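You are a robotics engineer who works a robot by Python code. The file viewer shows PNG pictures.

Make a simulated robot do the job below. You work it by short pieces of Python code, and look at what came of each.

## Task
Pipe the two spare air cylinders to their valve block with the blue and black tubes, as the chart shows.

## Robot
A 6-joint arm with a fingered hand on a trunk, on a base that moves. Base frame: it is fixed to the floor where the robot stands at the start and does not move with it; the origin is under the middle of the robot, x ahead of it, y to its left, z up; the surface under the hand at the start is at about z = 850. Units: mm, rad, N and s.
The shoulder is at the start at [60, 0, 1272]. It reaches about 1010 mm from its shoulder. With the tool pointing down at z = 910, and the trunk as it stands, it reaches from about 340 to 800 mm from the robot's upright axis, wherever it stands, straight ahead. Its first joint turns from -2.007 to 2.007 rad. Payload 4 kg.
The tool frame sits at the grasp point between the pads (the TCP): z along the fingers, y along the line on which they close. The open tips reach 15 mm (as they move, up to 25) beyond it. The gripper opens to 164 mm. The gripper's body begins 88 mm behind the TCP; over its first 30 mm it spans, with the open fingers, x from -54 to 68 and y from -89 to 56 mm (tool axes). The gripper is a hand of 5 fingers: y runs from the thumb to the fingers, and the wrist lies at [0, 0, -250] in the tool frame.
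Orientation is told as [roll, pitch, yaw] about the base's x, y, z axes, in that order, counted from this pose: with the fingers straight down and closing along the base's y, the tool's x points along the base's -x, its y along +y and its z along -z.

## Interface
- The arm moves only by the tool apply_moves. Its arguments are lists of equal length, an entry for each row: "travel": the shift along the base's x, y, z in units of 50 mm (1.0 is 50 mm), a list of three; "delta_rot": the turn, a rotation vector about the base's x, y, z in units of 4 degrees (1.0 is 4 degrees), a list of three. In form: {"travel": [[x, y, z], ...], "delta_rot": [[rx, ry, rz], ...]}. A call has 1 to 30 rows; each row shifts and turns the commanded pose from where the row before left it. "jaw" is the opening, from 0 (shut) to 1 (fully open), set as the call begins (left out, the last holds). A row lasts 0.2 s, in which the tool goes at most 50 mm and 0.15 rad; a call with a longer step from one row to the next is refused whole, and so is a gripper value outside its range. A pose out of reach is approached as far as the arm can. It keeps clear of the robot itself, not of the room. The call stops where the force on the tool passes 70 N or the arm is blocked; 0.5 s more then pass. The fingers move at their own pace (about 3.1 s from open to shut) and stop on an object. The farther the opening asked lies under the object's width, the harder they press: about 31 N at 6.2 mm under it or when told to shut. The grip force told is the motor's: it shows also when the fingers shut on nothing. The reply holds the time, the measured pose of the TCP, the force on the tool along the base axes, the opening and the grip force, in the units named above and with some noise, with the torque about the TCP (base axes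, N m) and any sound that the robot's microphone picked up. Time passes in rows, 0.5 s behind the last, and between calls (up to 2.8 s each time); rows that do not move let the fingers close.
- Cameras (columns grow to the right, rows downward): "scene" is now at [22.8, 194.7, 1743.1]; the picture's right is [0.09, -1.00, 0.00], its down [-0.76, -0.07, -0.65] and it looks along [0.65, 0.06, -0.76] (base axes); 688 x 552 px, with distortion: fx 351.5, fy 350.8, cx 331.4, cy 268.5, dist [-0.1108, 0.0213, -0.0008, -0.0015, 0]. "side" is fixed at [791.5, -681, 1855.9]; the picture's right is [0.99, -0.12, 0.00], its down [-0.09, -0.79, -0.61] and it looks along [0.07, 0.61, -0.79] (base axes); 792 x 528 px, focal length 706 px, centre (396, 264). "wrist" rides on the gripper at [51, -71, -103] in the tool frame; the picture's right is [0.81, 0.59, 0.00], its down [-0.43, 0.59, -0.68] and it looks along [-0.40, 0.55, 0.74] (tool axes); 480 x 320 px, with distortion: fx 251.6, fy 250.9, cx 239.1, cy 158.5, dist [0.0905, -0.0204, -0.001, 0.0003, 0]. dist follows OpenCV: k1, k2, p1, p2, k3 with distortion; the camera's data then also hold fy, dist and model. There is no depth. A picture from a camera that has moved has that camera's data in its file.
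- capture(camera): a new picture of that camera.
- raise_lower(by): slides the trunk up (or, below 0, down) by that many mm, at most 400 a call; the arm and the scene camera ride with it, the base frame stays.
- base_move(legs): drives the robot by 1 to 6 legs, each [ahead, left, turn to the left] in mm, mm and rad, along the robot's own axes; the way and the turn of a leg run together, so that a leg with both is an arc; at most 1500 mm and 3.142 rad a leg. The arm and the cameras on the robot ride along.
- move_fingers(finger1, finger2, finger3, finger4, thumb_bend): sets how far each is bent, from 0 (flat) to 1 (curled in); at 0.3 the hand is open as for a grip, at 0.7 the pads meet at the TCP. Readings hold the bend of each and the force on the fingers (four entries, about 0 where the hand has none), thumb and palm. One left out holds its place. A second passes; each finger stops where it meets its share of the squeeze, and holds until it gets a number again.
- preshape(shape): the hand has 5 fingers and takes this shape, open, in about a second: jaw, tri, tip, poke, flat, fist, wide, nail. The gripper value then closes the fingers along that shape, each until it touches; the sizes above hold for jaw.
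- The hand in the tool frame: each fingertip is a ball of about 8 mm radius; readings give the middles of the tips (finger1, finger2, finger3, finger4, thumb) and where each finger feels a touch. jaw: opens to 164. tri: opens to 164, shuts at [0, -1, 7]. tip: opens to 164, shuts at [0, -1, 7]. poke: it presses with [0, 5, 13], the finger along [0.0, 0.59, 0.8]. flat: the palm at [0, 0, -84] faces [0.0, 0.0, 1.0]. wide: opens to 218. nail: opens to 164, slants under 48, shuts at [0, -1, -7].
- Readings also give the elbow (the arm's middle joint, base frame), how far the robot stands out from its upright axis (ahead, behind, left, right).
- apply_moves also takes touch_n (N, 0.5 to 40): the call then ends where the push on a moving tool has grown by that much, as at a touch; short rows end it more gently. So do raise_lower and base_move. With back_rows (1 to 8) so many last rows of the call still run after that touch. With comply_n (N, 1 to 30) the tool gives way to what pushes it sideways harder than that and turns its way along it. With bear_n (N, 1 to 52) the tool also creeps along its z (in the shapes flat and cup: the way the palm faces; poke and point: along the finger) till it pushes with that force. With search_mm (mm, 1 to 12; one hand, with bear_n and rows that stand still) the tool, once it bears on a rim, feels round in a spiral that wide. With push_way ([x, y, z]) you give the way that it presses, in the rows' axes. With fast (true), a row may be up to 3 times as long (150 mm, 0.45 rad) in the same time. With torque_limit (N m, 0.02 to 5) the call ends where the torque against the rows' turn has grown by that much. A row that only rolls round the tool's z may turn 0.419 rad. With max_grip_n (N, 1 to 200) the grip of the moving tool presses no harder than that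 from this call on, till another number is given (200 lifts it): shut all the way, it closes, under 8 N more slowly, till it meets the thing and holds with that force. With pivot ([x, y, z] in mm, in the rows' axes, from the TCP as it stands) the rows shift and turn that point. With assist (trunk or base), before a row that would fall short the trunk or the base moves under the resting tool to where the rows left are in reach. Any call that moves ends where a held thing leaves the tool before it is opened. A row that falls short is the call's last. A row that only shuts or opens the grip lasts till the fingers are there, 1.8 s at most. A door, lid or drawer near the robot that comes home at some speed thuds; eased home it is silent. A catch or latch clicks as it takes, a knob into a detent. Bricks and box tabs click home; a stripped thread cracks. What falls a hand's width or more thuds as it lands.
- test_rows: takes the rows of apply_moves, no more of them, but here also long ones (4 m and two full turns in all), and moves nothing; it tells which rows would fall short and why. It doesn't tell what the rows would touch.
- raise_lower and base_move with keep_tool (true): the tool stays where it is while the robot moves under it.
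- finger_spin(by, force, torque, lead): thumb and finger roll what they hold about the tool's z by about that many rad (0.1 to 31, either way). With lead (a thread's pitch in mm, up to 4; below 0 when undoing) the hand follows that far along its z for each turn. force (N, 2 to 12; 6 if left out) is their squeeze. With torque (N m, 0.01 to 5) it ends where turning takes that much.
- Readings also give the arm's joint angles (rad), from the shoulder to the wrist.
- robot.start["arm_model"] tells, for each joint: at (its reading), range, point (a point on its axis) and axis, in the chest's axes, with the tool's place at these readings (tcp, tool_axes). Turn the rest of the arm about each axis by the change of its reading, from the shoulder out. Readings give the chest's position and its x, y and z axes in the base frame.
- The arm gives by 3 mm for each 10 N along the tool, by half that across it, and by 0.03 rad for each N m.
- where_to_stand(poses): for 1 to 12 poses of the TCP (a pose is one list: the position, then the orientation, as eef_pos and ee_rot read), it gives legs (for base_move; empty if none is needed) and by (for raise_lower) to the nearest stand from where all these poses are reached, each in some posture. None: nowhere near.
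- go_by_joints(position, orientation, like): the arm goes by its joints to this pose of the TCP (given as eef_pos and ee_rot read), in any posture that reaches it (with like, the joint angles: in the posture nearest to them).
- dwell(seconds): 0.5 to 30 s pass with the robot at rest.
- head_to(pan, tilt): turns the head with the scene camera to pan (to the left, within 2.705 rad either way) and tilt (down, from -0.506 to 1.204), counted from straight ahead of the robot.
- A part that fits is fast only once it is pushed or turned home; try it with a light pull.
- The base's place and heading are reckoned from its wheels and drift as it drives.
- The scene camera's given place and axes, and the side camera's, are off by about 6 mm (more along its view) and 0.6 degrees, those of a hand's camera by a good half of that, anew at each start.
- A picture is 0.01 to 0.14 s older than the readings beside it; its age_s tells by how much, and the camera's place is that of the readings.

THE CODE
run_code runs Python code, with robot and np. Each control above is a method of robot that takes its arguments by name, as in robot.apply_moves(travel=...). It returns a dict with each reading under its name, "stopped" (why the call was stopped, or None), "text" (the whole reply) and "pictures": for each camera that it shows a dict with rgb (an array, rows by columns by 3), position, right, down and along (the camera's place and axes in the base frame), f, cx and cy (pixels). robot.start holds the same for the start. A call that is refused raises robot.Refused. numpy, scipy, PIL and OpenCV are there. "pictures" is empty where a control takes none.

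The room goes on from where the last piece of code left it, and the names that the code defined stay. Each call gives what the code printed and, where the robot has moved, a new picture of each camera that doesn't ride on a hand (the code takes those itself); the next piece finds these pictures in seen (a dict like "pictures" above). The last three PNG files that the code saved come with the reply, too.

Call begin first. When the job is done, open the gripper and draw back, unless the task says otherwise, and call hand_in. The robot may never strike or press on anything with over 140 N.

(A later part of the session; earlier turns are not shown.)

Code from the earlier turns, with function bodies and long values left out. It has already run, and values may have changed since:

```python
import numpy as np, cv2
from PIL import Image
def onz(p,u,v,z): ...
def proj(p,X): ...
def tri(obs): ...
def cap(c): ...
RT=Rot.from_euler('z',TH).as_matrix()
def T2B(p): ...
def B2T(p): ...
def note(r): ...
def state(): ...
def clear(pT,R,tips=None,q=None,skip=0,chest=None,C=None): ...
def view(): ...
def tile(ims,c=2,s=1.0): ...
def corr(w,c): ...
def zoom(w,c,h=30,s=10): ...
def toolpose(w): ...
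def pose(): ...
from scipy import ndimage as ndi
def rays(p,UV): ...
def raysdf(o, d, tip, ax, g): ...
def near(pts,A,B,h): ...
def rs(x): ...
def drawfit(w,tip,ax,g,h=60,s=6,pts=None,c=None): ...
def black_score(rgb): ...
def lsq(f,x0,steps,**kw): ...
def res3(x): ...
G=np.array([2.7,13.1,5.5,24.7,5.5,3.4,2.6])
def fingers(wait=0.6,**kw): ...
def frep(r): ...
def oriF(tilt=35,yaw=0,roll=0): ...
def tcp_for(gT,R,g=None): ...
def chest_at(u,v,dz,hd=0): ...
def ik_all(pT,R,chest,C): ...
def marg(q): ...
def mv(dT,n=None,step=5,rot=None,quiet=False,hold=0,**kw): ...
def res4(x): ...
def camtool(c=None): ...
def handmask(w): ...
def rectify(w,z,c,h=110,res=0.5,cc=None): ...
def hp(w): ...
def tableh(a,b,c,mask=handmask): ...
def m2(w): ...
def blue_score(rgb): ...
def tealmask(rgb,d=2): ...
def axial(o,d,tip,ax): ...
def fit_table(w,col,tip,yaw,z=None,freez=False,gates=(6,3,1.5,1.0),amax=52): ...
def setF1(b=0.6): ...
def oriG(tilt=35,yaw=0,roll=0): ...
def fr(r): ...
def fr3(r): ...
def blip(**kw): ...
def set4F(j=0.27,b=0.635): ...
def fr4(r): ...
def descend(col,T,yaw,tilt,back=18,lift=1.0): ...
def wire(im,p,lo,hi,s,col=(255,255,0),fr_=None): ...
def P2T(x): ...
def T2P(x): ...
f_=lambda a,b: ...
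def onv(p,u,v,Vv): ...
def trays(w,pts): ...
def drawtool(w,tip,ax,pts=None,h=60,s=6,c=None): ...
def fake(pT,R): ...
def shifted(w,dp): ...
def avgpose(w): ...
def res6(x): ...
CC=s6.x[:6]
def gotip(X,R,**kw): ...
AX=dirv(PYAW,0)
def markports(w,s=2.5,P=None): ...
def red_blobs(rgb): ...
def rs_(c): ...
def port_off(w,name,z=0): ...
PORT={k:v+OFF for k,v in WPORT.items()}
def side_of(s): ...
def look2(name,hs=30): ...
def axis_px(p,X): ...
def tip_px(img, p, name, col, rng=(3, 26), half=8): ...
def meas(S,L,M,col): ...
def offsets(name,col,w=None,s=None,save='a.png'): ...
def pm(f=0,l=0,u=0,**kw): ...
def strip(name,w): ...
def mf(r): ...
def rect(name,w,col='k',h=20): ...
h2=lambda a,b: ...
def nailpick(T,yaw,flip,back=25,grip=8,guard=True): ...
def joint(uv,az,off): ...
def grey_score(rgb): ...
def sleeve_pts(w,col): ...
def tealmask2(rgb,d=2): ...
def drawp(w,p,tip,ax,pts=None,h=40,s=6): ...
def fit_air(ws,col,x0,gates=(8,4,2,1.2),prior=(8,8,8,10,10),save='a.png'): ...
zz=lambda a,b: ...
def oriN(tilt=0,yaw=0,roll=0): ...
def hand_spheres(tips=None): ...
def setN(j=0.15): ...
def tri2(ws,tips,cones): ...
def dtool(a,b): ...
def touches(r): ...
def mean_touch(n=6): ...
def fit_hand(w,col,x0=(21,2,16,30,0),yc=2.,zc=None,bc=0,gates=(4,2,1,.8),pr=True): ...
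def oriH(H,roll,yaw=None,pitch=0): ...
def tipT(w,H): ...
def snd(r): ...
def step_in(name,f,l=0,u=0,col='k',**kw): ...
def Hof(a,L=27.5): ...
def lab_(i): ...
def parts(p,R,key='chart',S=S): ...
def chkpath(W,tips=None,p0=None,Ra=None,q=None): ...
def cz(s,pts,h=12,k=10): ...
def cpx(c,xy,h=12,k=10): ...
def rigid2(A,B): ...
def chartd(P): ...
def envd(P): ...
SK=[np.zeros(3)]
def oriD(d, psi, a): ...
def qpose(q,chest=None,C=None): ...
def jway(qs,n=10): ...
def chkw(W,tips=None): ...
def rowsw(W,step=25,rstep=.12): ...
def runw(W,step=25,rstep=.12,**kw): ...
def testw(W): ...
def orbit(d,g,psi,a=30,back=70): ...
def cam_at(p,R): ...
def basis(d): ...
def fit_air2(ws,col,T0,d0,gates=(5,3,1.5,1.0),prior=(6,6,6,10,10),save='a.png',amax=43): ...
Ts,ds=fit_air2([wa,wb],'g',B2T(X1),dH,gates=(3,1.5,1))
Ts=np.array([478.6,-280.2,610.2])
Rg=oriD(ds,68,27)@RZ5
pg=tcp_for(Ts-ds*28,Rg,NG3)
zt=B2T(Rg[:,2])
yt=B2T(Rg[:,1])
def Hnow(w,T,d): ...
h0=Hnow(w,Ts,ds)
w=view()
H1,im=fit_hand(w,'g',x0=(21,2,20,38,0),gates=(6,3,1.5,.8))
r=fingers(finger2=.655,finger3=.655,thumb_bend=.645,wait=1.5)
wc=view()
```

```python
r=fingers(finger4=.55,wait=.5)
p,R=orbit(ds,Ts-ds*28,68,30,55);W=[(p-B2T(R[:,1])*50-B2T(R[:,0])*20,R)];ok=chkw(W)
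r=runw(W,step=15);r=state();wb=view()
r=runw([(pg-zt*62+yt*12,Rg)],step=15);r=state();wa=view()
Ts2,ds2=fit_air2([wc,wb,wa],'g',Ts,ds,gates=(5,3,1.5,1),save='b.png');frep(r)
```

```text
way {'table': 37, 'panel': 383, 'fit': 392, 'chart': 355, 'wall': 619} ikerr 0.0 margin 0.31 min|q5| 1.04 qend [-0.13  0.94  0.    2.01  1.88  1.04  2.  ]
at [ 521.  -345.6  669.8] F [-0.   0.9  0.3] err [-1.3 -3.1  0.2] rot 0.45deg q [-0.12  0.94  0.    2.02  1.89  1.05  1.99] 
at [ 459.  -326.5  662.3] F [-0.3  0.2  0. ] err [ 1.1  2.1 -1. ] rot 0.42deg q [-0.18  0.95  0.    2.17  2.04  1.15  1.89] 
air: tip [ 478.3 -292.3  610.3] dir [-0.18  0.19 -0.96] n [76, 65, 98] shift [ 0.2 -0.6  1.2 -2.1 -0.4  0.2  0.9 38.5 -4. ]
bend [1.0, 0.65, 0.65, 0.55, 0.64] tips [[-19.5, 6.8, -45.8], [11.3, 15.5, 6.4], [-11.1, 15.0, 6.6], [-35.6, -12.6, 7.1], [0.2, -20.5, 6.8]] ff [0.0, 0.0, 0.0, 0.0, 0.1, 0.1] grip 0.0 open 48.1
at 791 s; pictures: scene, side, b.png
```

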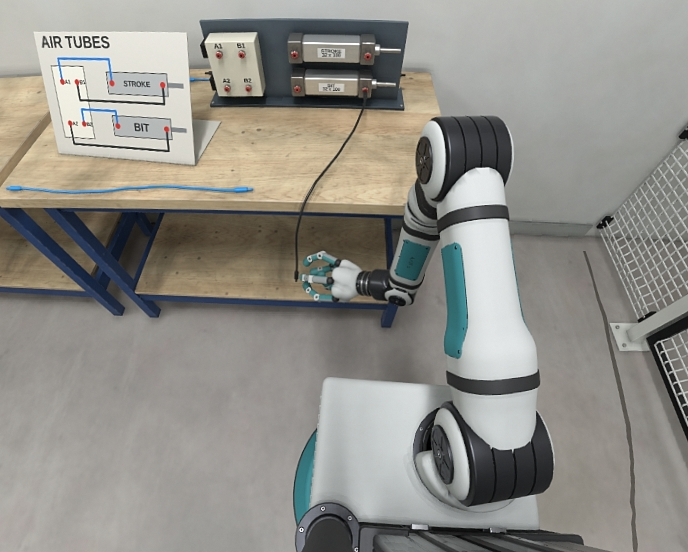

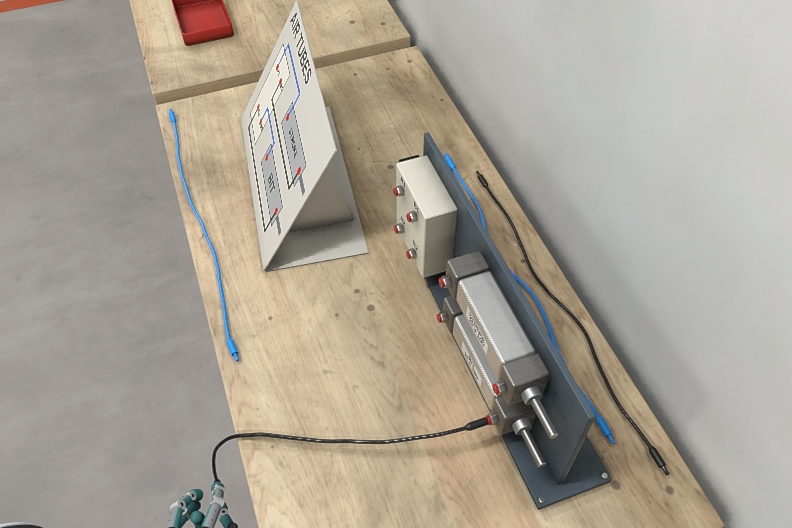

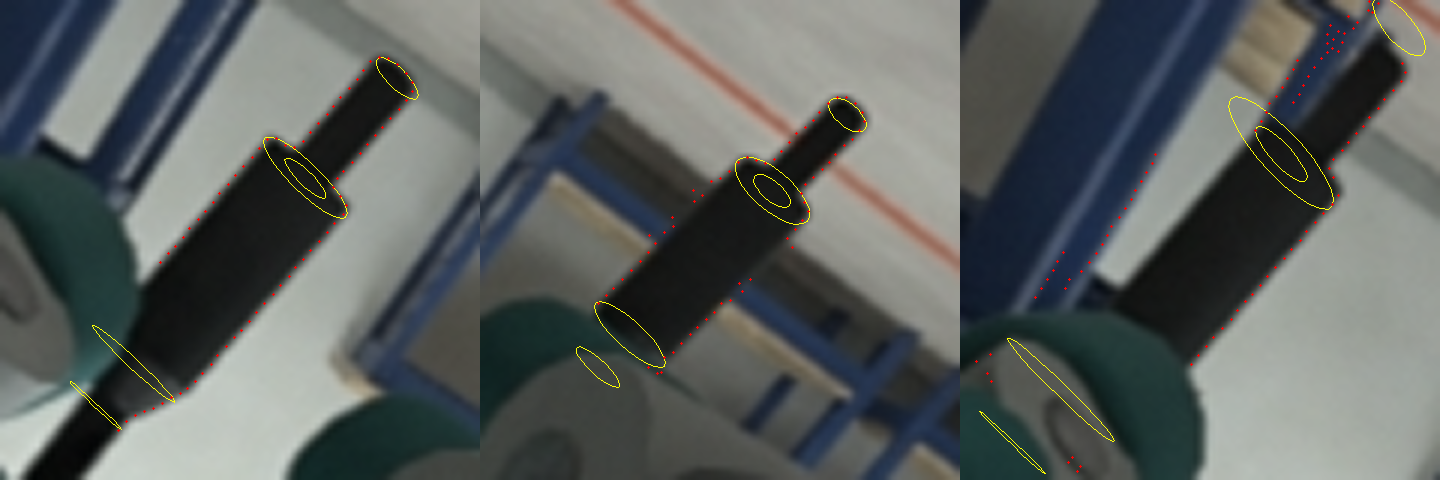

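```python
def rob(r,c=1.5): return np.sign(r)*np.sqrt(2*c*c*(np.sqrt(1+(r/c)**2)-1))
def cau(r,c=1.2): return np.sign(r)*np.sqrt(c*c*np.log1p((r/c)**2))
_sp=sleeve_pts
def sleeve_pts(w,col):
    pts=_sp(w,col)
    if col=='g':
        a=w['rgb'].astype(float);core=(a.max(2)<48)&(a[...,2]<a[...,0]+9);core=ndi.binary_dilation(ndi.binary_opening(core),iterations=2)
        bad=ndi.binary_dilation(ndi.binary_opening(a[...,2]>a[...,0]+16),iterations=1)
        ij=np.clip(pts.round().astype(int),0,[479,319]);pts=pts[core[ij[:,1],ij[:,0]]&~bad[ij[:,1],ij[:,0]]]
    return pts
def fit_air2(ws,col,T0,d0,gates=(5,3,1.5,1.0),prior=(8,8,8,10,10),save='a.png',amax=43,sh=.3):
    ps=[corr(w,CC) for w in ws];P=[sleeve_pts(w,col) for w in ws];OD=[rays(p,q) for p,q in zip(ps,P)];n=len(ws)
    d0=np.array(d0,float)/np.linalg.norm(d0);e1,e2=basis(d0)
    def dv(y): v=d0+np.radians(y[3])*e1+np.radians(y[4])*e2;return v/np.linalg.norm(v)
    x0=np.r_[T0,0,0];x=np.r_[x0,np.zeros(3*n)]
    for g in gates:
        ks=[]
        for i,(o,d) in enumerate(OD):
            o=o+x[5+3*i:8+3*i];ax=dv(x);a,rr=axial(o,d,x[:3],ax);k=np.where((a>-g-4)&(a<amax)&(rr<7+g))[0][::2];ks.append(k[abs(raysdf(o,d[k],x[:3],ax,G))<g] if len(k) else k)
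        f=lambda y:np.concatenate([rob(raysdf(o+y[5+3*i:8+3*i],d[k],y[:3],dv(y),G)/.6) for i,((o,d),k) in enumerate(zip(OD,ks)) if len(k)]+[y[5:]/(sh*2),(y[:5]-x0)/prior])
        s=lsq(f,x,[.1,.1,.1,.3,.3]+[.1]*3*n);x=s.x
    print('air: tip',x[:3].round(1),'dir',dv(x).round(3),'n',[len(k) for k in ks],'shift',x[5:].round(1))
    if save: tile([drawp(w,shifted(p,T2B(x[5+3*i:8+3*i])),x[:3],dv(x),q[k]) for i,(w,p,q,k) in enumerate(zip(ws,ps,P,ks))],min(n,3)).save(save)
    return x[:3],dv(x)
Ts2,ds2=fit_air2([wc,wb,wa],'g',[478.3,-288,610.3],ds,gates=(4,2,1),save='b.png')
print(B2T(tri([(corr(w_,CC),*proj(corr(w_,CC),T2B(Ts2))) for w_ in(wc,wb)])[0]))
print(B2T(onz(side_of(cap('side')),216,487,610)))
```

```text
air: tip [ 477.  -283.7  607.7] dir [-0.15  0.08 -0.98] n [69, 55, 65] shift [-0.4 -0.  -0.1 -0.2 -0.   0.2  0.7  0.  -0.1]
[ 477.   -283.59  607.68]
[ 474.56 -276.86  610.  ]
at 791 s; pictures: b.png
```

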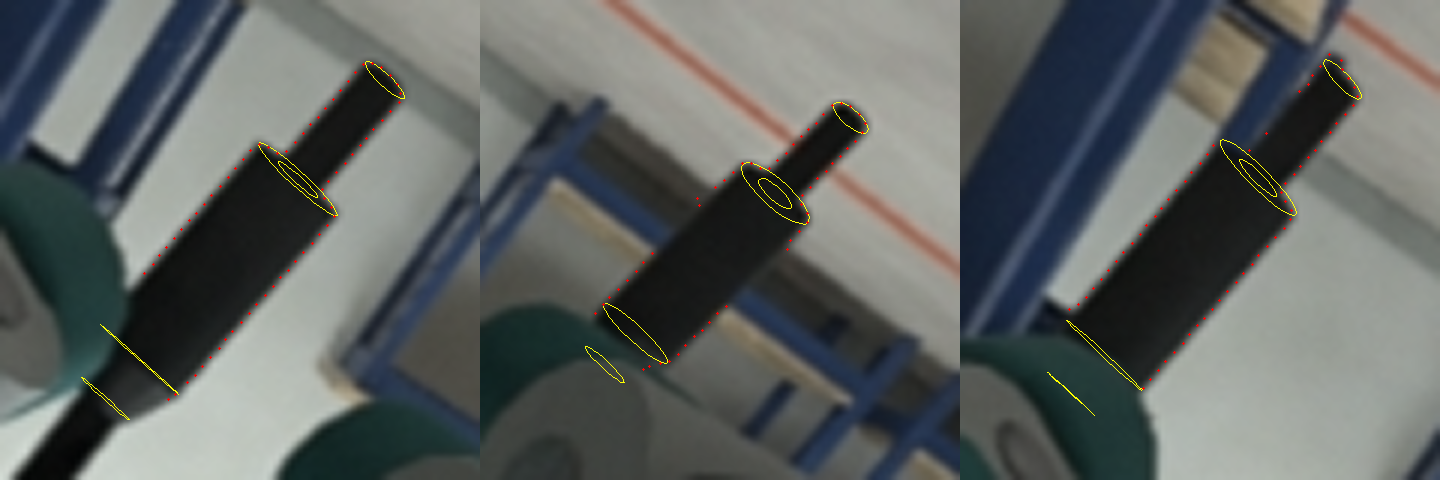

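```python
def fit_air2(ws,col,T0,d0,gates=(5,3,1.5,1.0),prior=(8,8,8,10,10),save='a.png',amax=43,sh=.3):
    ps=[corr(w,CC) for w in ws];P=[sleeve_pts(w,col) for w in ws];OD=[rays(p,q) for p,q in zip(ps,P)];n=len(ws)
    d0=np.array(d0,float)/np.linalg.norm(d0);e1,e2=basis(d0)
    def dv(y): v=d0+np.radians(y[3])*e1+np.radians(y[4])*e2;return v/np.linalg.norm(v)
    x0=np.r_[T0,0,0];x=np.r_[x0,np.zeros(3*n),0]
    for g in gates:
        ks=[]
        for i,(o,d) in enumerate(OD):
            o=o+x[5+3*i:8+3*i];ax=dv(x);a,rr=axial(o,d,x[:3],ax);k=np.where((a>-g-4)&(a<amax)&(rr<7+g))[0][::2];ks.append(k[abs(raysdf(o,d[k],x[:3],ax,G)-x[-1])<g] if len(k) else k)
        f=lambda y:np.concatenate([rob((raysdf(o+y[5+3*i:8+3*i],d[k],y[:3],dv(y),G)-y[-1])/.6) for i,((o,d),k) in enumerate(zip(OD,ks)) if len(k)]+[y[5:-1]/(sh*2),(y[:5]-x0)/prior,[y[-1]/.4]])
        s=lsq(f,x,[.1,.1,.1,.3,.3]+[.1]*3*n+[.03]);x=s.x
    print('air: tip',x[:3].round(1),'dir',dv(x).round(3),'n',[len(k) for k in ks],'shift',x[5:].round(1))
    if save: tile([drawp(w,shifted(p,T2B(x[5+3*i:8+3*i])),x[:3],dv(x),q[k]) for i,(w,p,q,k) in enumerate(zip(ws,ps,P,ks))],min(n,3)).save(save)
    return x[:3],dv(x)
Ts,ds=fit_air2([wc,wb,wa],'g',Ts2,ds2,gates=(2,1),save=None)
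Rg=oriD(ds,68,25);NG3=np.array([0,-2.5,6.]);pg=tcp_for(Ts-ds*27,Rg,NG3);xt,yt,zt=(RT.T@Rg).T
r=runw([(pg-zt*45,Rg),(pg-zt*22,Rg)],step=10);r=state();w=view()
def showH(w,T,d):
    h0=Hnow(w,T,d);print('pred in tool',h0.round(1));return drawtool(w,h0[:3],dtool(*h0[3:]),c=(255,135))
i1=showH(w,Ts,ds)
r=runw([(pg,Rg)],step=2.5);r=state();w=view()
Image.fromarray(np.hstack([i1,showH(w,Ts,ds)])).save('a.png');fr3(r)
```

```text
air: tip [ 477.  -283.7  607.7] dir [-0.15  0.08 -0.98] n [69, 55, 65] shift [-0.4  0.  -0.1 -0.2 -0.   0.2  0.7  0.  -0.1 -0. ]
at [ 471.9 -309.2  645.2] F [0.  0.1 0.7] err [ 0.8  0.2 -0.7] rot 0.31deg q [-0.22  1.    0.    2.1   2.09  1.14  1.8 ] 
pred in tool [24.2 -1.8 39.2 25.1 -0.3]
at [ 476.1 -290.5  638.7] F [0.2 0.7 0.2] err [-1.1 -0.4  1.6] rot 0.37deg q [-0.27  1.03  0.    2.07  2.13  1.13  1.81] 
pred in tool [26.  -4.5 17.6 24.9  0.1]
open 48.1 grip 0.1 tips [[11.3, 15.5, 6.4], [-11.1, 15.0, 6.6], [0.2, -20.5, 6.8]] ff [0.0, 0.0, 0.1, 0.0, 0.0, 0.1] F [ 0.4 -0.1  0. ] []
at 796 s; pictures: scene, side, a.png
```

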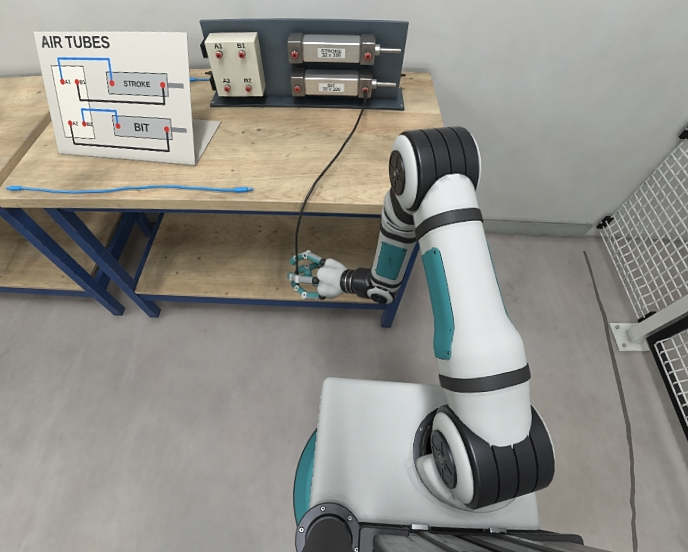

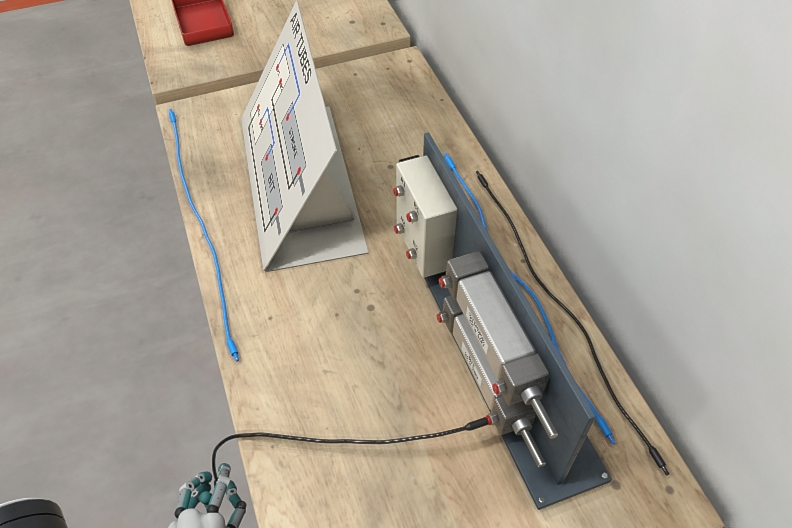

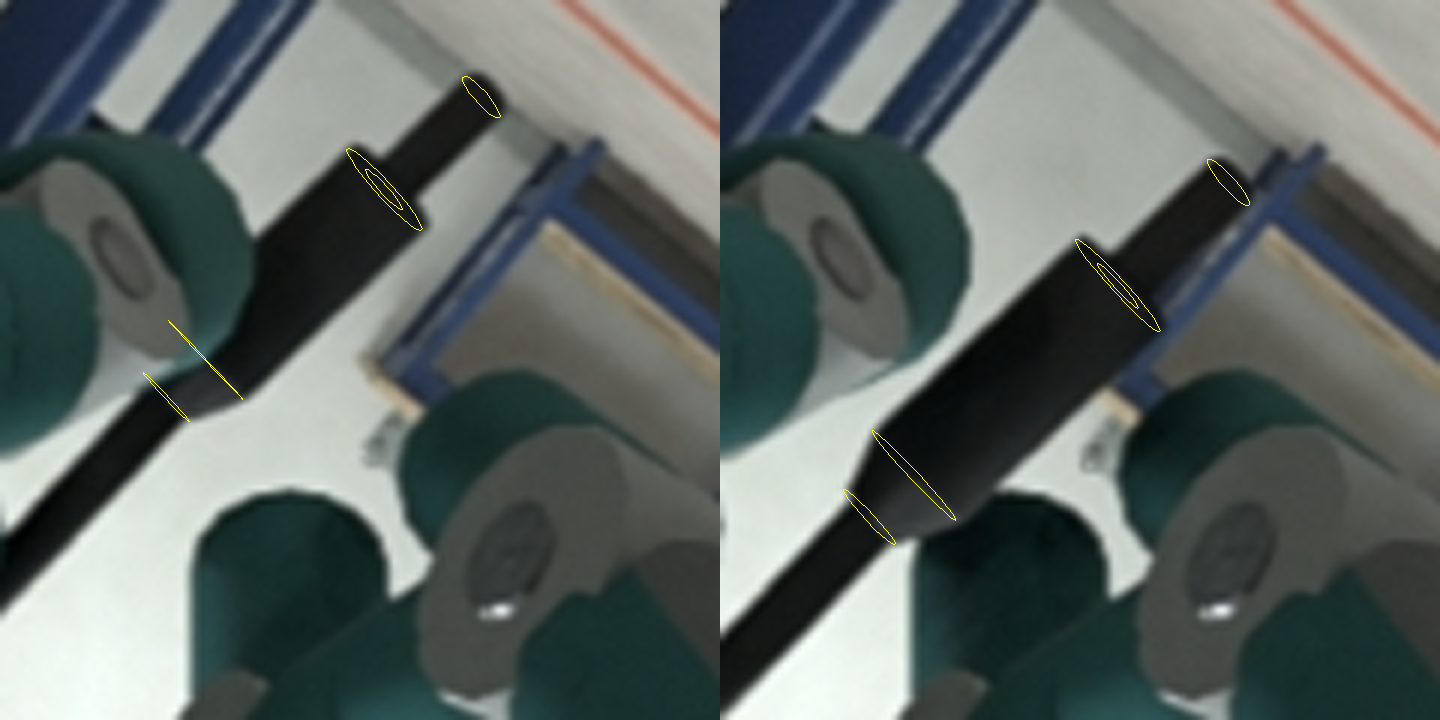

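```python
r=mv(ds*1.8-yt*1.8-zt*.3,quiet=True,hold=1)
r=fingers(finger2=.672,finger3=.672,thumb_bend=.67,wait=1.0);fr3(r);w=view()
i1=showH(w,Ts,ds);Image.fromarray(i1).save('a.png')
```

```text
open 45.9 grip 0.9 tips [[8.2, 10.9, 6.9], [-7.7, 10.9, 7.1], [0.1, -15.1, 6.9]] ff [0.0, 0.1, 0.3, 0.0, 0.5, 0.1] F [0.  0.6 0.1] ['touch: [-, -, [-7.3, 3.8, 5.4], -, [0.2, -8.4, 6.7]]']
pred in tool [22.6 -2.2 17.4 25.   0. ]
at 800 s; pictures: scene, side, a.png
```

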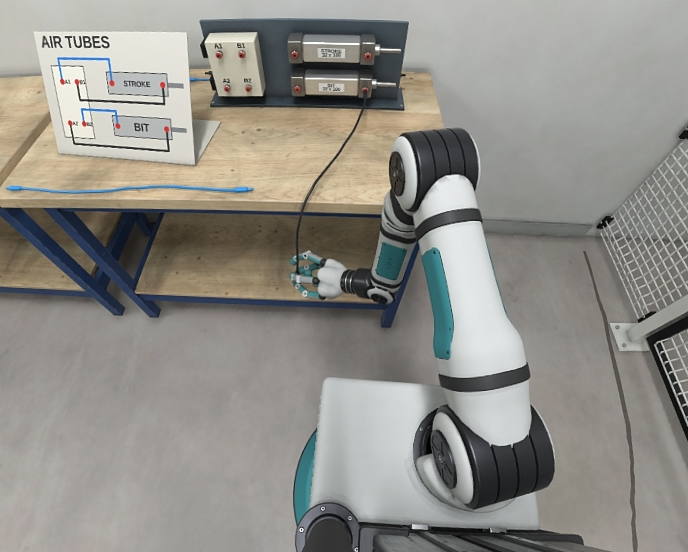

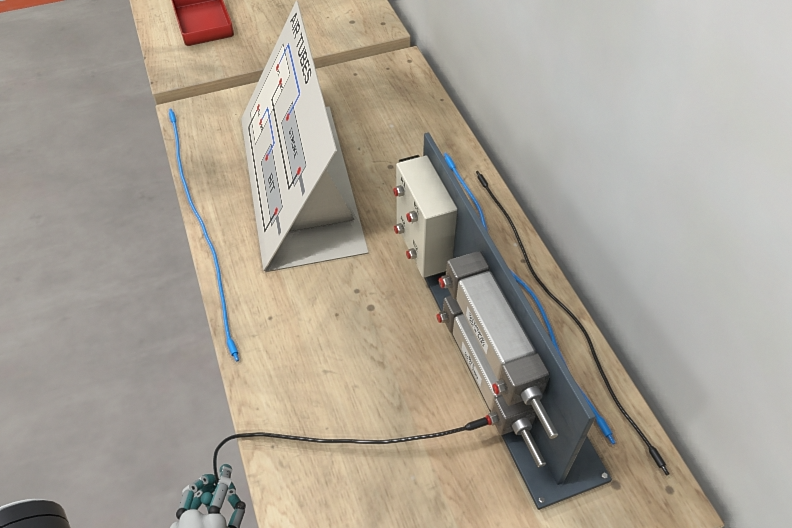

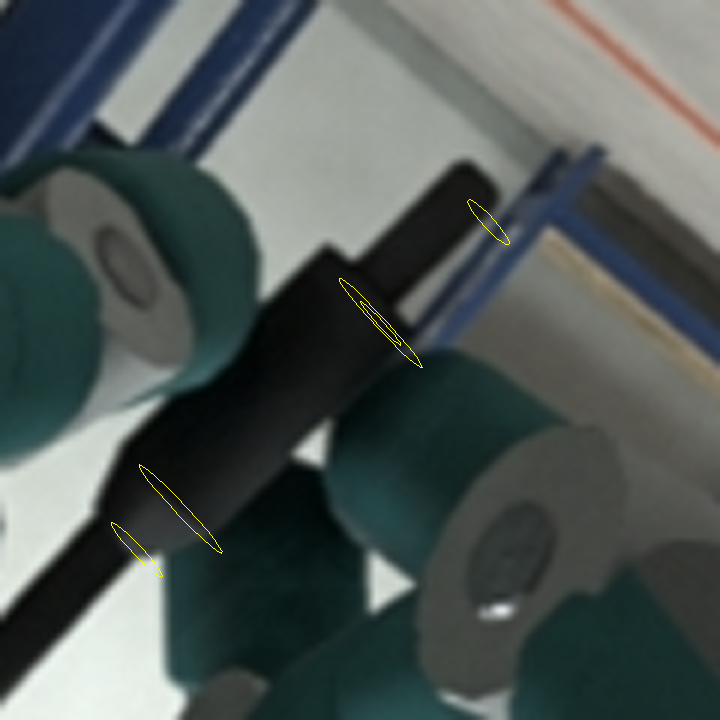

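```python
h1,im=fit_hand(w,'g',x0=(24,-3,20,25,0),yc=-2.5,gates=(4,2,1,.8));print(mean_touch(6))
r=fingers(finger2=.78,finger3=.83,thumb_bend=.78,wait=2.0);fr3(r)
r=note(robot.dwell(seconds=2));fr3(r);mt=mean_touch(4);print(mt)
w=view();Image.fromarray(np.hstack([im,zoom(w,(255,140),60,6)])).save('a.png')
```

```text
in hand: tip [23.3 -3.1 22.2] a 19.3 b -1.4 axis at x=0 [ 0.  -2.5 14. ] len 24.7 n 112 rms 0.29
[None, array([8. , 4.9, 8.8]), array([-7.15,  3.22,  5.2 ]), None, array([-0.23, -7.6 ,  6.17])]
open 45.5 grip 13.4 tips [[6.2, 9.3, 5.7], [-6.6, 8.9, 5.1], [0.2, -13.0, 7.0]] ff [0.0, 7.2, 7.9, 0.1, 11.0, 0.0] F [0.3 0.  0.5] ['touch: [-, [5.0, 4.4, 10.0], [-4.6, 4.5, 4.8], -, [-0.9, -8.2, 8.2]]']
open 45.5 grip 13.2 tips [[6.2, 9.3, 5.7], [-6.6, 8.9, 5.1], [0.2, -13.0, 7.0]] ff [0.0, 7.2, 7.9, 0.1, 11.0, 0.0] F [-0.3 -0.5  0. ] ['touch: [-, [5.4, 4.5, 9.8], [-4.9, 5.7, 5.6], -, [-1.8, -8.4, 8.1]]']
[None, array([5.05, 5.15, 9.02]), array([-4.7 ,  5.15,  5.28]), None, array([-0.65, -7.72,  7.98])]
at 811 s; pictures: scene, side, a.png
```

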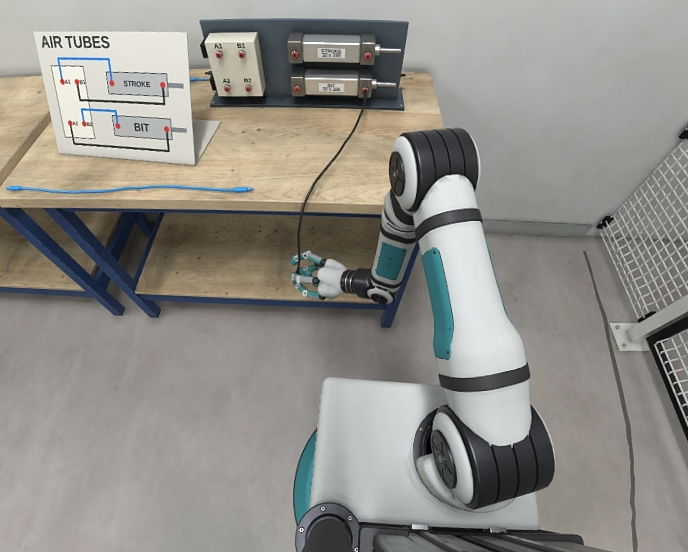

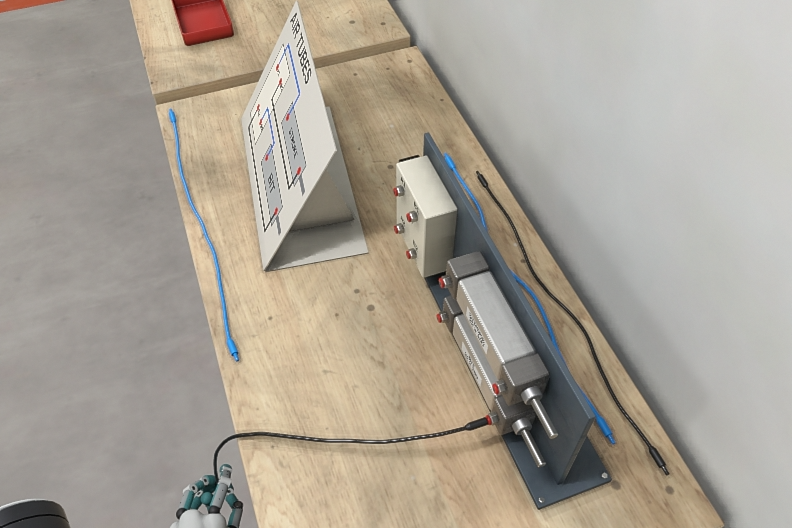

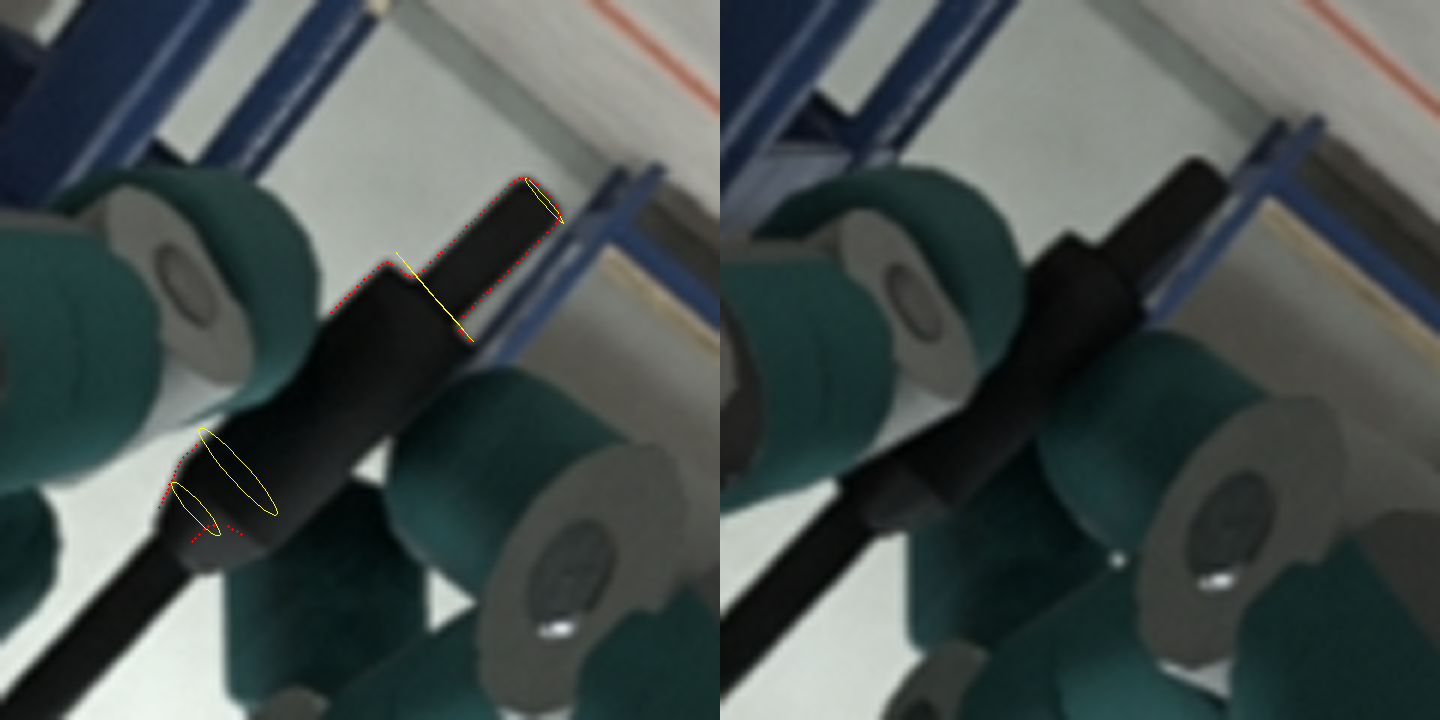

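```python
def fit_hand(w,col,x0=(21,2,16,30,0),yc=2.,zc=None,bc=0,gates=(4,2,1,.8),pr=True,amax=46,wb=1.):
    pts=sleeve_pts(w,col);o,d=trays(w,pts);x=np.r_[x0,0.]
    def at0(y): ax=dtool(*y[3:5]);return y[:3]-ax*y[0]/ax[0]
    for g in gates:
        a,rr=axial(o,d,x[:3],dtool(*x[3:5]));k=np.where((a>-g-4)&(a<amax)&(rr<7+g))[0];k=k[abs(raysdf(o,d[k],x[:3],dtool(*x[3:5]),G)-x[5])<g]
        f=lambda y:np.r_[cau((raysdf(o,d[k],y[:3],dtool(*y[3:5]),G)-y[5])/.5,.8),(at0(y)[1]-yc)/.3,(y[4]-bc)*wb,(y[3]-x0[3])*.05,y[5]/.3,0 if zc is None else (at0(y)[2]-zc)/1.]
        s=lsq(f,x,[.1,.1,.1,.3,.3,.03]);x=s.x
    ax=dtool(*x[3:5])
    if pr:print('in hand: tip',x[:3].round(1),'a %.1f b %.1f'%tuple(x[3:5]),'axis at x=0',at0(x).round(1),'len %.1f'%(x[0]/ax[0]),'n',len(k),'dil %.2f'%x[5])
    return x[:5],drawtool(w,x[:3],ax,pts[k],c=proj(camtool(),x[:3]-ax*22))
H,im=fit_hand(w,'g',x0=(22,-1.3,22,28,0),yc=-1.3,gates=(3,1.5,.8),amax=25)
H2,im2=fit_hand(w,'g',x0=(22,-1.3,22,28,0),yc=-1.3,gates=(3,1.5,.8),amax=46)
Image.fromarray(np.hstack([im,im2])).save('a.png')
```

```text
in hand: tip [23.  -1.1 21.2] a 26.2 b 0.4 axis at x=0 [ 0.  -1.3  9.9] len 25.6 n 63 dil 0.03
in hand: tip [22.8 -1.1 21.1] a 27.4 b 0.5 axis at x=0 [ 0.  -1.3  9.3] len 25.7 n 72 dil 0.14
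at 811 s; pictures: a.png
```

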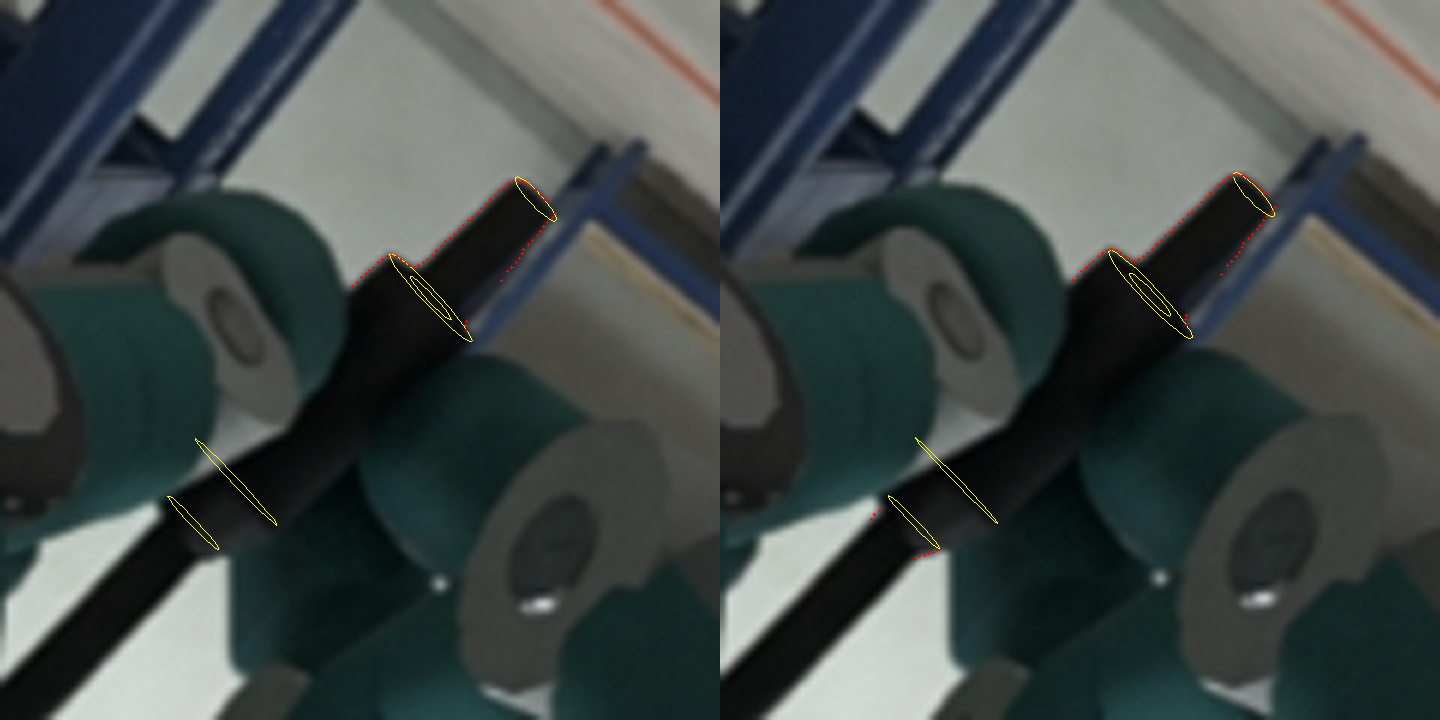

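```python
TG2=[[-19.5,6.8,-45.8],[6.2,9.3,5.7],[-6.6,8.9,5.1],[-23,-7,7],[0.2,-13,7]]
def Hof(a,L=27.5,y=-1.3,z=6): return np.r_[np.array([0,y,z])+dtool(a,0)*L,a,0]
def table_(name,As=(25,30,35,40),rolls=(0,15,25,35,50,65,80)):
    global SK;SK=[PORT[name]]
    for a in As:
        Hh=Hof(a);row=[]
        for roll in rolls:
            R=oriH(Hh,roll);m={}
            for f in(-20,17):
                for k,v in clear(tcp_for(PORT[name]+AX*f,R,Hh[:3]),R,TG2).items(): m[k]=min(m.get(k,999),v)
            row.append('%d:c%d p%d f%d'%(roll,m['chart'],m['panel'],m['fit']))
        print(name,a,' | '.join(row))
for n in('A2','B2','A1','B1'): table_(n)
table_('BC',rolls=(-35,-20,0,20,35));table_('SC',rolls=(-35,-20,0,20,35));table_('SR',rolls=(-35,-20,0,20,35))
```

```text
A2 25 0:c-20 p6 f4 | 15:c10 p6 f5 | 25:c28 p6 f2 | 35:c44 p6 f-1 | 50:c58 p6 f-6 | 65:c55 p6 f-4 | 80:c50 p6 f-1
A2 30 0:c-14 p8 f10 | 15:c8 p8 f10 | 25:c19 p8 f6 | 35:c38 p8 f1 | 50:c56 p8 f-2 | 65:c54 p8 f-1 | 80:c48 p8 f2
A2 35 0:c-12 p10 f16 | 15:c6 p10 f14 | 25:c11 p10 f8 | 35:c33 p10 f3 | 50:c55 p10 f1 | 65:c52 p10 f3 | 80:c47 p10 f6
A2 40 0:c-13 p11 f22 | 15:c-3 p11 f15 | 25:c5 p11 f10 | 35:c29 p11 f5 | 50:c50 p11 f4 | 65:c51 p11 f6 | 80:c45 p11 f10
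B2 25 0:c35 p6 f4 | 15:c50 p6 f5 | 25:c71 p6 f13 | 35:c89 p6 f26 | 50:c91 p6 f23 | 65:c93 p6 f20 | 80:c94 p6 f-1
B2 30 0:c26 p8 f10 | 15:c44 p8 f10 | 25:c67 p8 f17 | 35:c88 p8 f28 | 50:c89 p8 f32 | 65:c91 p8 f28 | 80:c94 p8 f10
B2 35 0:c17 p10 f16 | 15:c40 p10 f17 | 25:c64 p10 f22 | 35:c86 p10 f31 | 50:c88 p10 f35 | 65:c90 p10 f36 | 80:c92 p10 f22
B2 40 0:c10 p11 f19 | 15:c37 p11 f23 | 25:c61 p11 f27 | 35:c84 p11 f31 | 50:c86 p11 f36 | 65:c89 p11 f36 | 80:c90 p11 f33
A1 25 0:c-10 p6 f21 | 15:c-1 p6 f13 | 25:c10 p6 f5 | 35:c19 p6 f-1 | 50:c26 p6 f-6 | 65:c30 p6 f-4 | 80:c33 p6 f-1
A1 30 0:c-10 p8 f22 | 15:c-2 p8 f13 | 25:c8 p8 f6 | 35:c17 p8 f1 | 50:c23 p8 f-2 | 65:c27 p8 f-1 | 80:c30 p8 f2
A1 35 0:c-13 p10 f22 | 15:c-3 p10 f14 | 25:c5 p10 f8 | 35:c14 p10 f3 | 50:c20 p10 f1 | 65:c23 p10 f3 | 80:c27 p10 f6
A1 40 0:c-12 p11 f22 | 15:c-5 p11 f15 | 25:c4 p11 f10 | 35:c12 p11 f5 | 50:c17 p11 f4 | 65:c20 p11 f6 | 80:c22 p11 f10
B1 25 0:c33 p6 f18 | 15:c54 p6 f23 | 25:c61 p6 f27 | 35:c69 p6 f31 | 50:c81 p6 f36 | 65:c82 p6 f20 | 80:c84 p6 f11
B1 30 0:c26 p8 f19 | 15:c53 p8 f23 | 25:c59 p8 f27 | 35:c67 p8 f31 | 50:c79 p8 f36 | 65:c79 p8 f28 | 80:c81 p8 f20
B1 35 0:c20 p10 f19 | 15:c51 p10 f23 | 25:c58 p10 f27 | 35:c66 p10 f31 | 50:c77 p10 f36 | 65:c77 p10 f37 | 80:c78 p10 f29
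B1 40 0:c14 p11 f19 | 15:c48 p11 f23 | 25:c57 p11 f27 | 35:c64 p11 f31 | 50:c74 p11 f36 | 65:c75 p11 f36 | 80:c76 p11 f37
BC 25 -35:c33 p6 f5 | -20:c88 p6 f1 | 0:c143 p6 f4 | 20:c189 p6 f8 | 35:c211 p6 f26
BC 30 -35:c44 p8 f13 | -20:c95 p8 f12 | 0:c140 p8 f10 | 20:c188 p8 f13 | 35:c209 p8 f28
BC 35 -35:c56 p10 f18 | -20:c104 p10 f19 | 0:c139 p10 f16 | 20:c186 p10 f19 | 35:c207 p10 f31
BC 40 -35:c69 p11 f22 | -20:c104 p11 f24 | 0:c138 p11 f23 | 20:c185 p11 f25 | 35:c204 p11 f34
SC 25 -35:c72 p6 f38 | -20:c95 p6 f69 | 0:c142 p6 f74 | 20:c189 p6 f75 | 35:c202 p6 f73
SC 30 -35:c73 p8 f40 | -20:c93 p8 f71 | 0:c140 p8 f72 | 20:c188 p8 f74 | 35:c201 p8 f72
SC 35 -35:c72 p10 f44 | -20:c92 p10 f69 | 0:c139 p10 f70 | 20:c187 p10 f73 | 35:c200 p10 f72
SC 40 -35:c73 p11 f49 | -20:c93 p11 f67 | 0:c138 p11 f68 | 20:c186 p11 f71 | 35:c198 p11 f71
SR 25 -35:c232 p6 f56 | -20:c278 p6 f73 | 0:c323 p7 f74 | 20:c373 p8 f75 | 35:c387 p8 f73
SR 30 -35:c237 p8 f58 | -20:c278 p8 f71 | 0:c323 p9 f72 | 20:c373 p9 f74 | 35:c386 p9 f72
SR 35 -35:c245 p10 f62 | -20:c278 p10 f69 | 0:c322 p10 f70 | 20:c372 p10 f73 | 35:c385 p10 f72
SR 40 -35:c255 p11 f66 | -20:c279 p11 f67 | 0:c322 p11 f68 | 20:c371 p11 f71 | 35:c384 p11 f71
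at 811 s; pictures: none, as the robot has not moved
```

```python
p,R=pose();gw=p+B2T(R@(H2[:3]-dtool(*H2[3:])*27.8));dw=B2T(R@dtool(*H2[3:]));print(gw,dw,ds)
r=fingers(finger2=.645,finger3=.645,thumb_bend=.64,wait=1.0);fr3(r);w0=view()
Rg=oriD(ds,68,30);pg=tcp_for(gw,Rg,np.array([0,-2,5.2]));xt,yt,zt=(RT.T@Rg).T
r=runw([(pg,Rg)],step=2,rstep=.03);r=note(robot.dwell(seconds=1.5));w1=view()
r=fingers(finger2=.672,finger3=.672,thumb_bend=.67,wait=1.0);fr3(r);w=view();print(mean_touch(6))
h1,im=fit_hand(w,'g',x0=(24,-2,20,30,0),yc=-2.2,gates=(5,3,1.5,.8),amax=25)
Image.fromarray(np.hstack([zoom(w0,(255,140),60,4),zoom(w1,(255,140),60,4),cv2.resize(im,(480,480))])).save('a.png')
```

```text
[ 481.03 -283.49  633.55] [-0.14  0.12 -0.98] [-0.15  0.08 -0.99]
open 47.9 grip 0.1 tips [[12.5, 17.1, 5.6], [-12.8, 17.5, 7.0], [0.4, -20.7, 7.0]] ff [0.0, 0.0, 0.0, 0.0, 0.0, 0.0] F [ 0.3 -0.1  0. ] []
at [ 480.1 -287.5  637.2] F [ 0.7 -0.   0.9] err [ 2.2 -0.3  0.8] rot 0.50deg q [-0.29  0.98  0.    2.07  2.11  1.03  1.86] 
open 45.9 grip 0.4 tips [[9.0, 12.4, 7.7], [-7.7, 10.8, 6.4], [-0.2, -14.1, 6.7]] ff [0.1, 0.1, 0.1, 0.0, 0.2, 0.0] F [ 0.7 -0.1 -1.3] []
[None, None, None, None, None]
in hand: tip [25.  -2.4 16.4] a 29.5 b -0.3 axis at x=0 [ 0.  -2.3  2.3] len 28.7 n 84 dil 0.10
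at 822 s; pictures: scene, side, a.png
```

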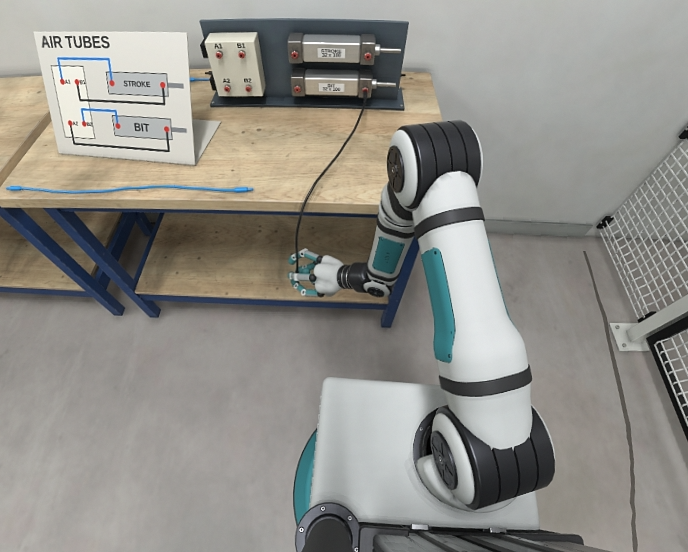

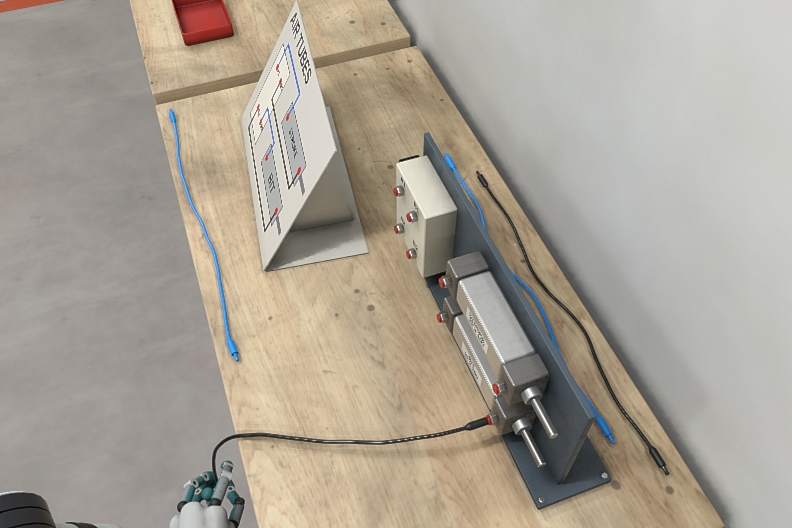

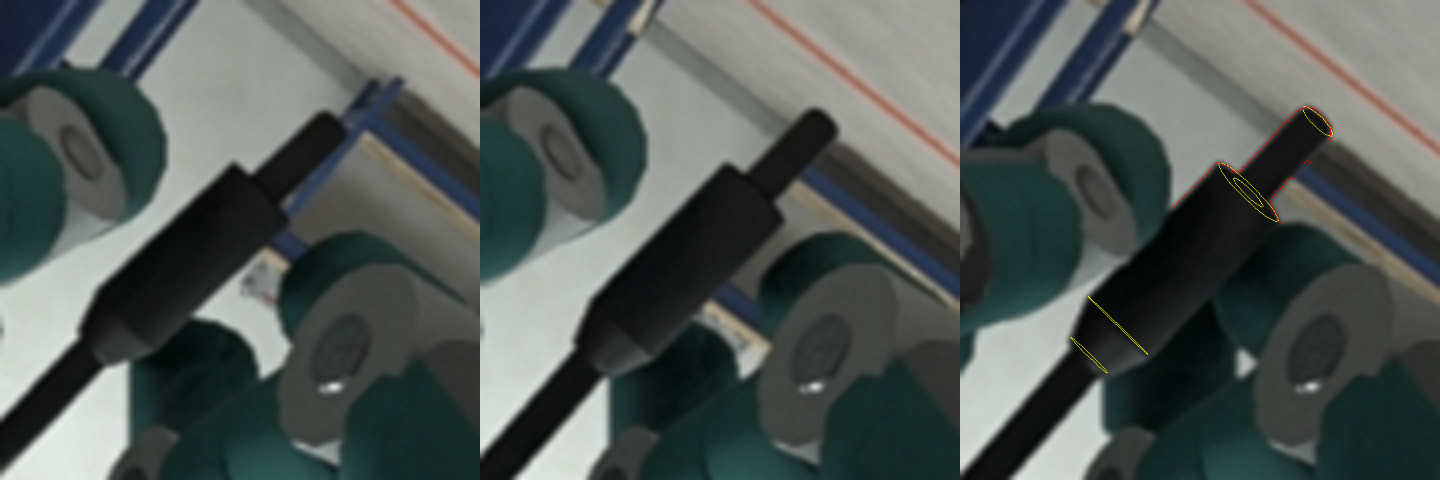

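```python
r=mv(-zt*2.2+ds*.7,quiet=True,hold=3,step=1);w=view()
h1,im=fit_hand(w,'g',x0=h1,yc=-2.0,gates=(3,1.5,.8),amax=25);print(mean_touch(3))
if 2.8<(h1[:3]-dtool(*h1[3:])*h1[0]/dtool(*h1[3:])[0])[2]<7:
    r=fingers(finger2=.78,finger3=.83,thumb_bend=.78,wait=2.0);fr3(r)
    r=note(robot.dwell(seconds=2));fr3(r);mt=mean_touch(6);print(mt)
    w=view();yc=(mt[1][1]+mt[2][1])/4+mt[4][1]/2 if mt[1] is not None and mt[2] is not None and mt[4] is not None else -1.3
    H,im2=fit_hand(w,'g',x0=h1,yc=yc,gates=(5,3,1.5,.8),amax=25);im=np.hstack([im,im2])
Image.fromarray(im).save('a.png')
```

```text
in hand: tip [25.  -2.3 16.7] a 29.1 b -0.5 axis at x=0 [ 0.  -2.1  2.8] len 28.6 n 83 dil 0.09
[None, None, None, None, None]
at 825 s; pictures: scene, side, a.png
```

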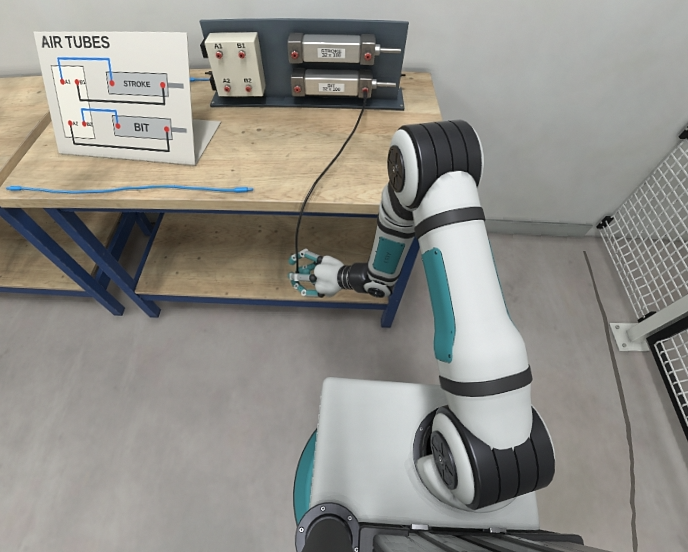

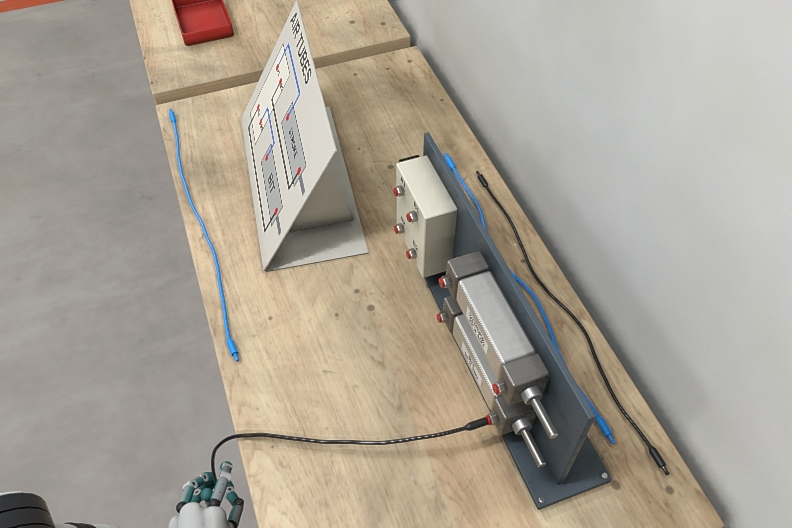

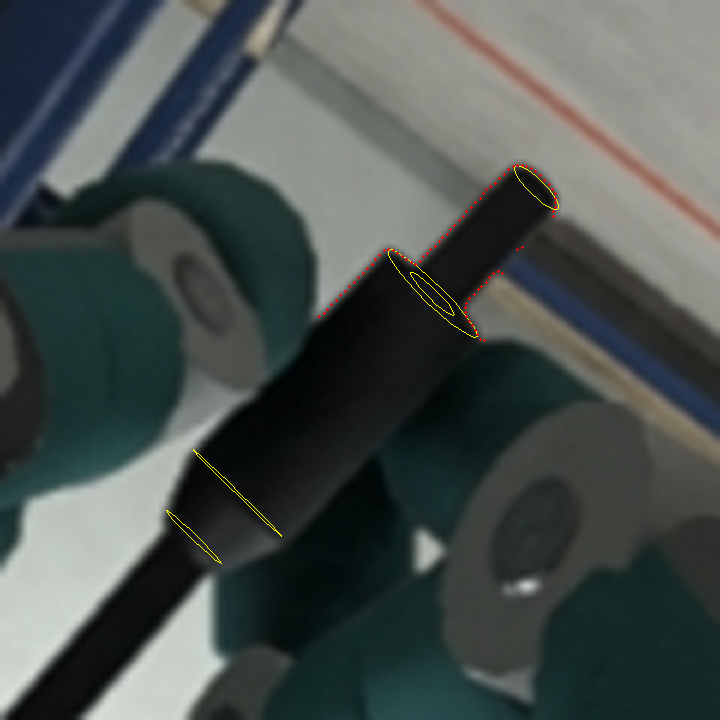

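```python
def squeeze(col,h1):
    r=fingers(finger2=.78,finger3=.83,thumb_bend=.78,wait=2.0);fr3(r)
    r=note(robot.dwell(seconds=2));fr3(r);mt=mean_touch(6);print(mt)
    w=view();yc=(mt[1][1]+mt[2][1])/4+mt[4][1]/2 if mt[1] is not None and mt[2] is not None and mt[4] is not None else -1.3
    H,im2=fit_hand(w,col,x0=h1,yc=yc,gates=(5,3,1.5,.8),amax=25);return H,im2,yc,w
H,im,yc,w=squeeze('g',h1);Image.fromarray(im).save('a.png')
```

```text
open 42.6 grip 16.9 tips [[8.4, 13.3, 6.5], [-6.2, 10.4, 6.4], [0.4, -7.9, 6.0]] ff [0.0, 10.2, 7.9, 0.1, 15.5, 0.1] F [ 0.5 -0.9  0.3] ['touch: [-, [6.4, 7.8, 7.1], [-3.9, 7.4, 3.8], -, [0.4, -2.7, 3.6]]']
open 42.6 grip 17.0 tips [[8.4, 13.3, 6.5], [-6.2, 10.4, 6.4], [0.4, -7.9, 6.0]] ff [0.0, 10.2, 7.9, 0.0, 15.4, 0.0] F [ 0.5 -0.2 -0.1] ['touch: [-, [7.3, 7.9, 6.6], [-2.9, 6.8, 2.5], -, [1.4, -3.0, 4.8]]']
[None, array([6.88, 8.22, 6.7 ]), array([-2.93,  7.23,  2.9 ]), None, array([ 1.2 , -2.87,  3.97])]
in hand: tip [22.5  1.5 21.4] a 40.6 b -1.5 axis at x=0 [0.  2.3 2.1] len 29.7 n 84 dil 0.03
at 833 s; pictures: scene, side, a.png
```

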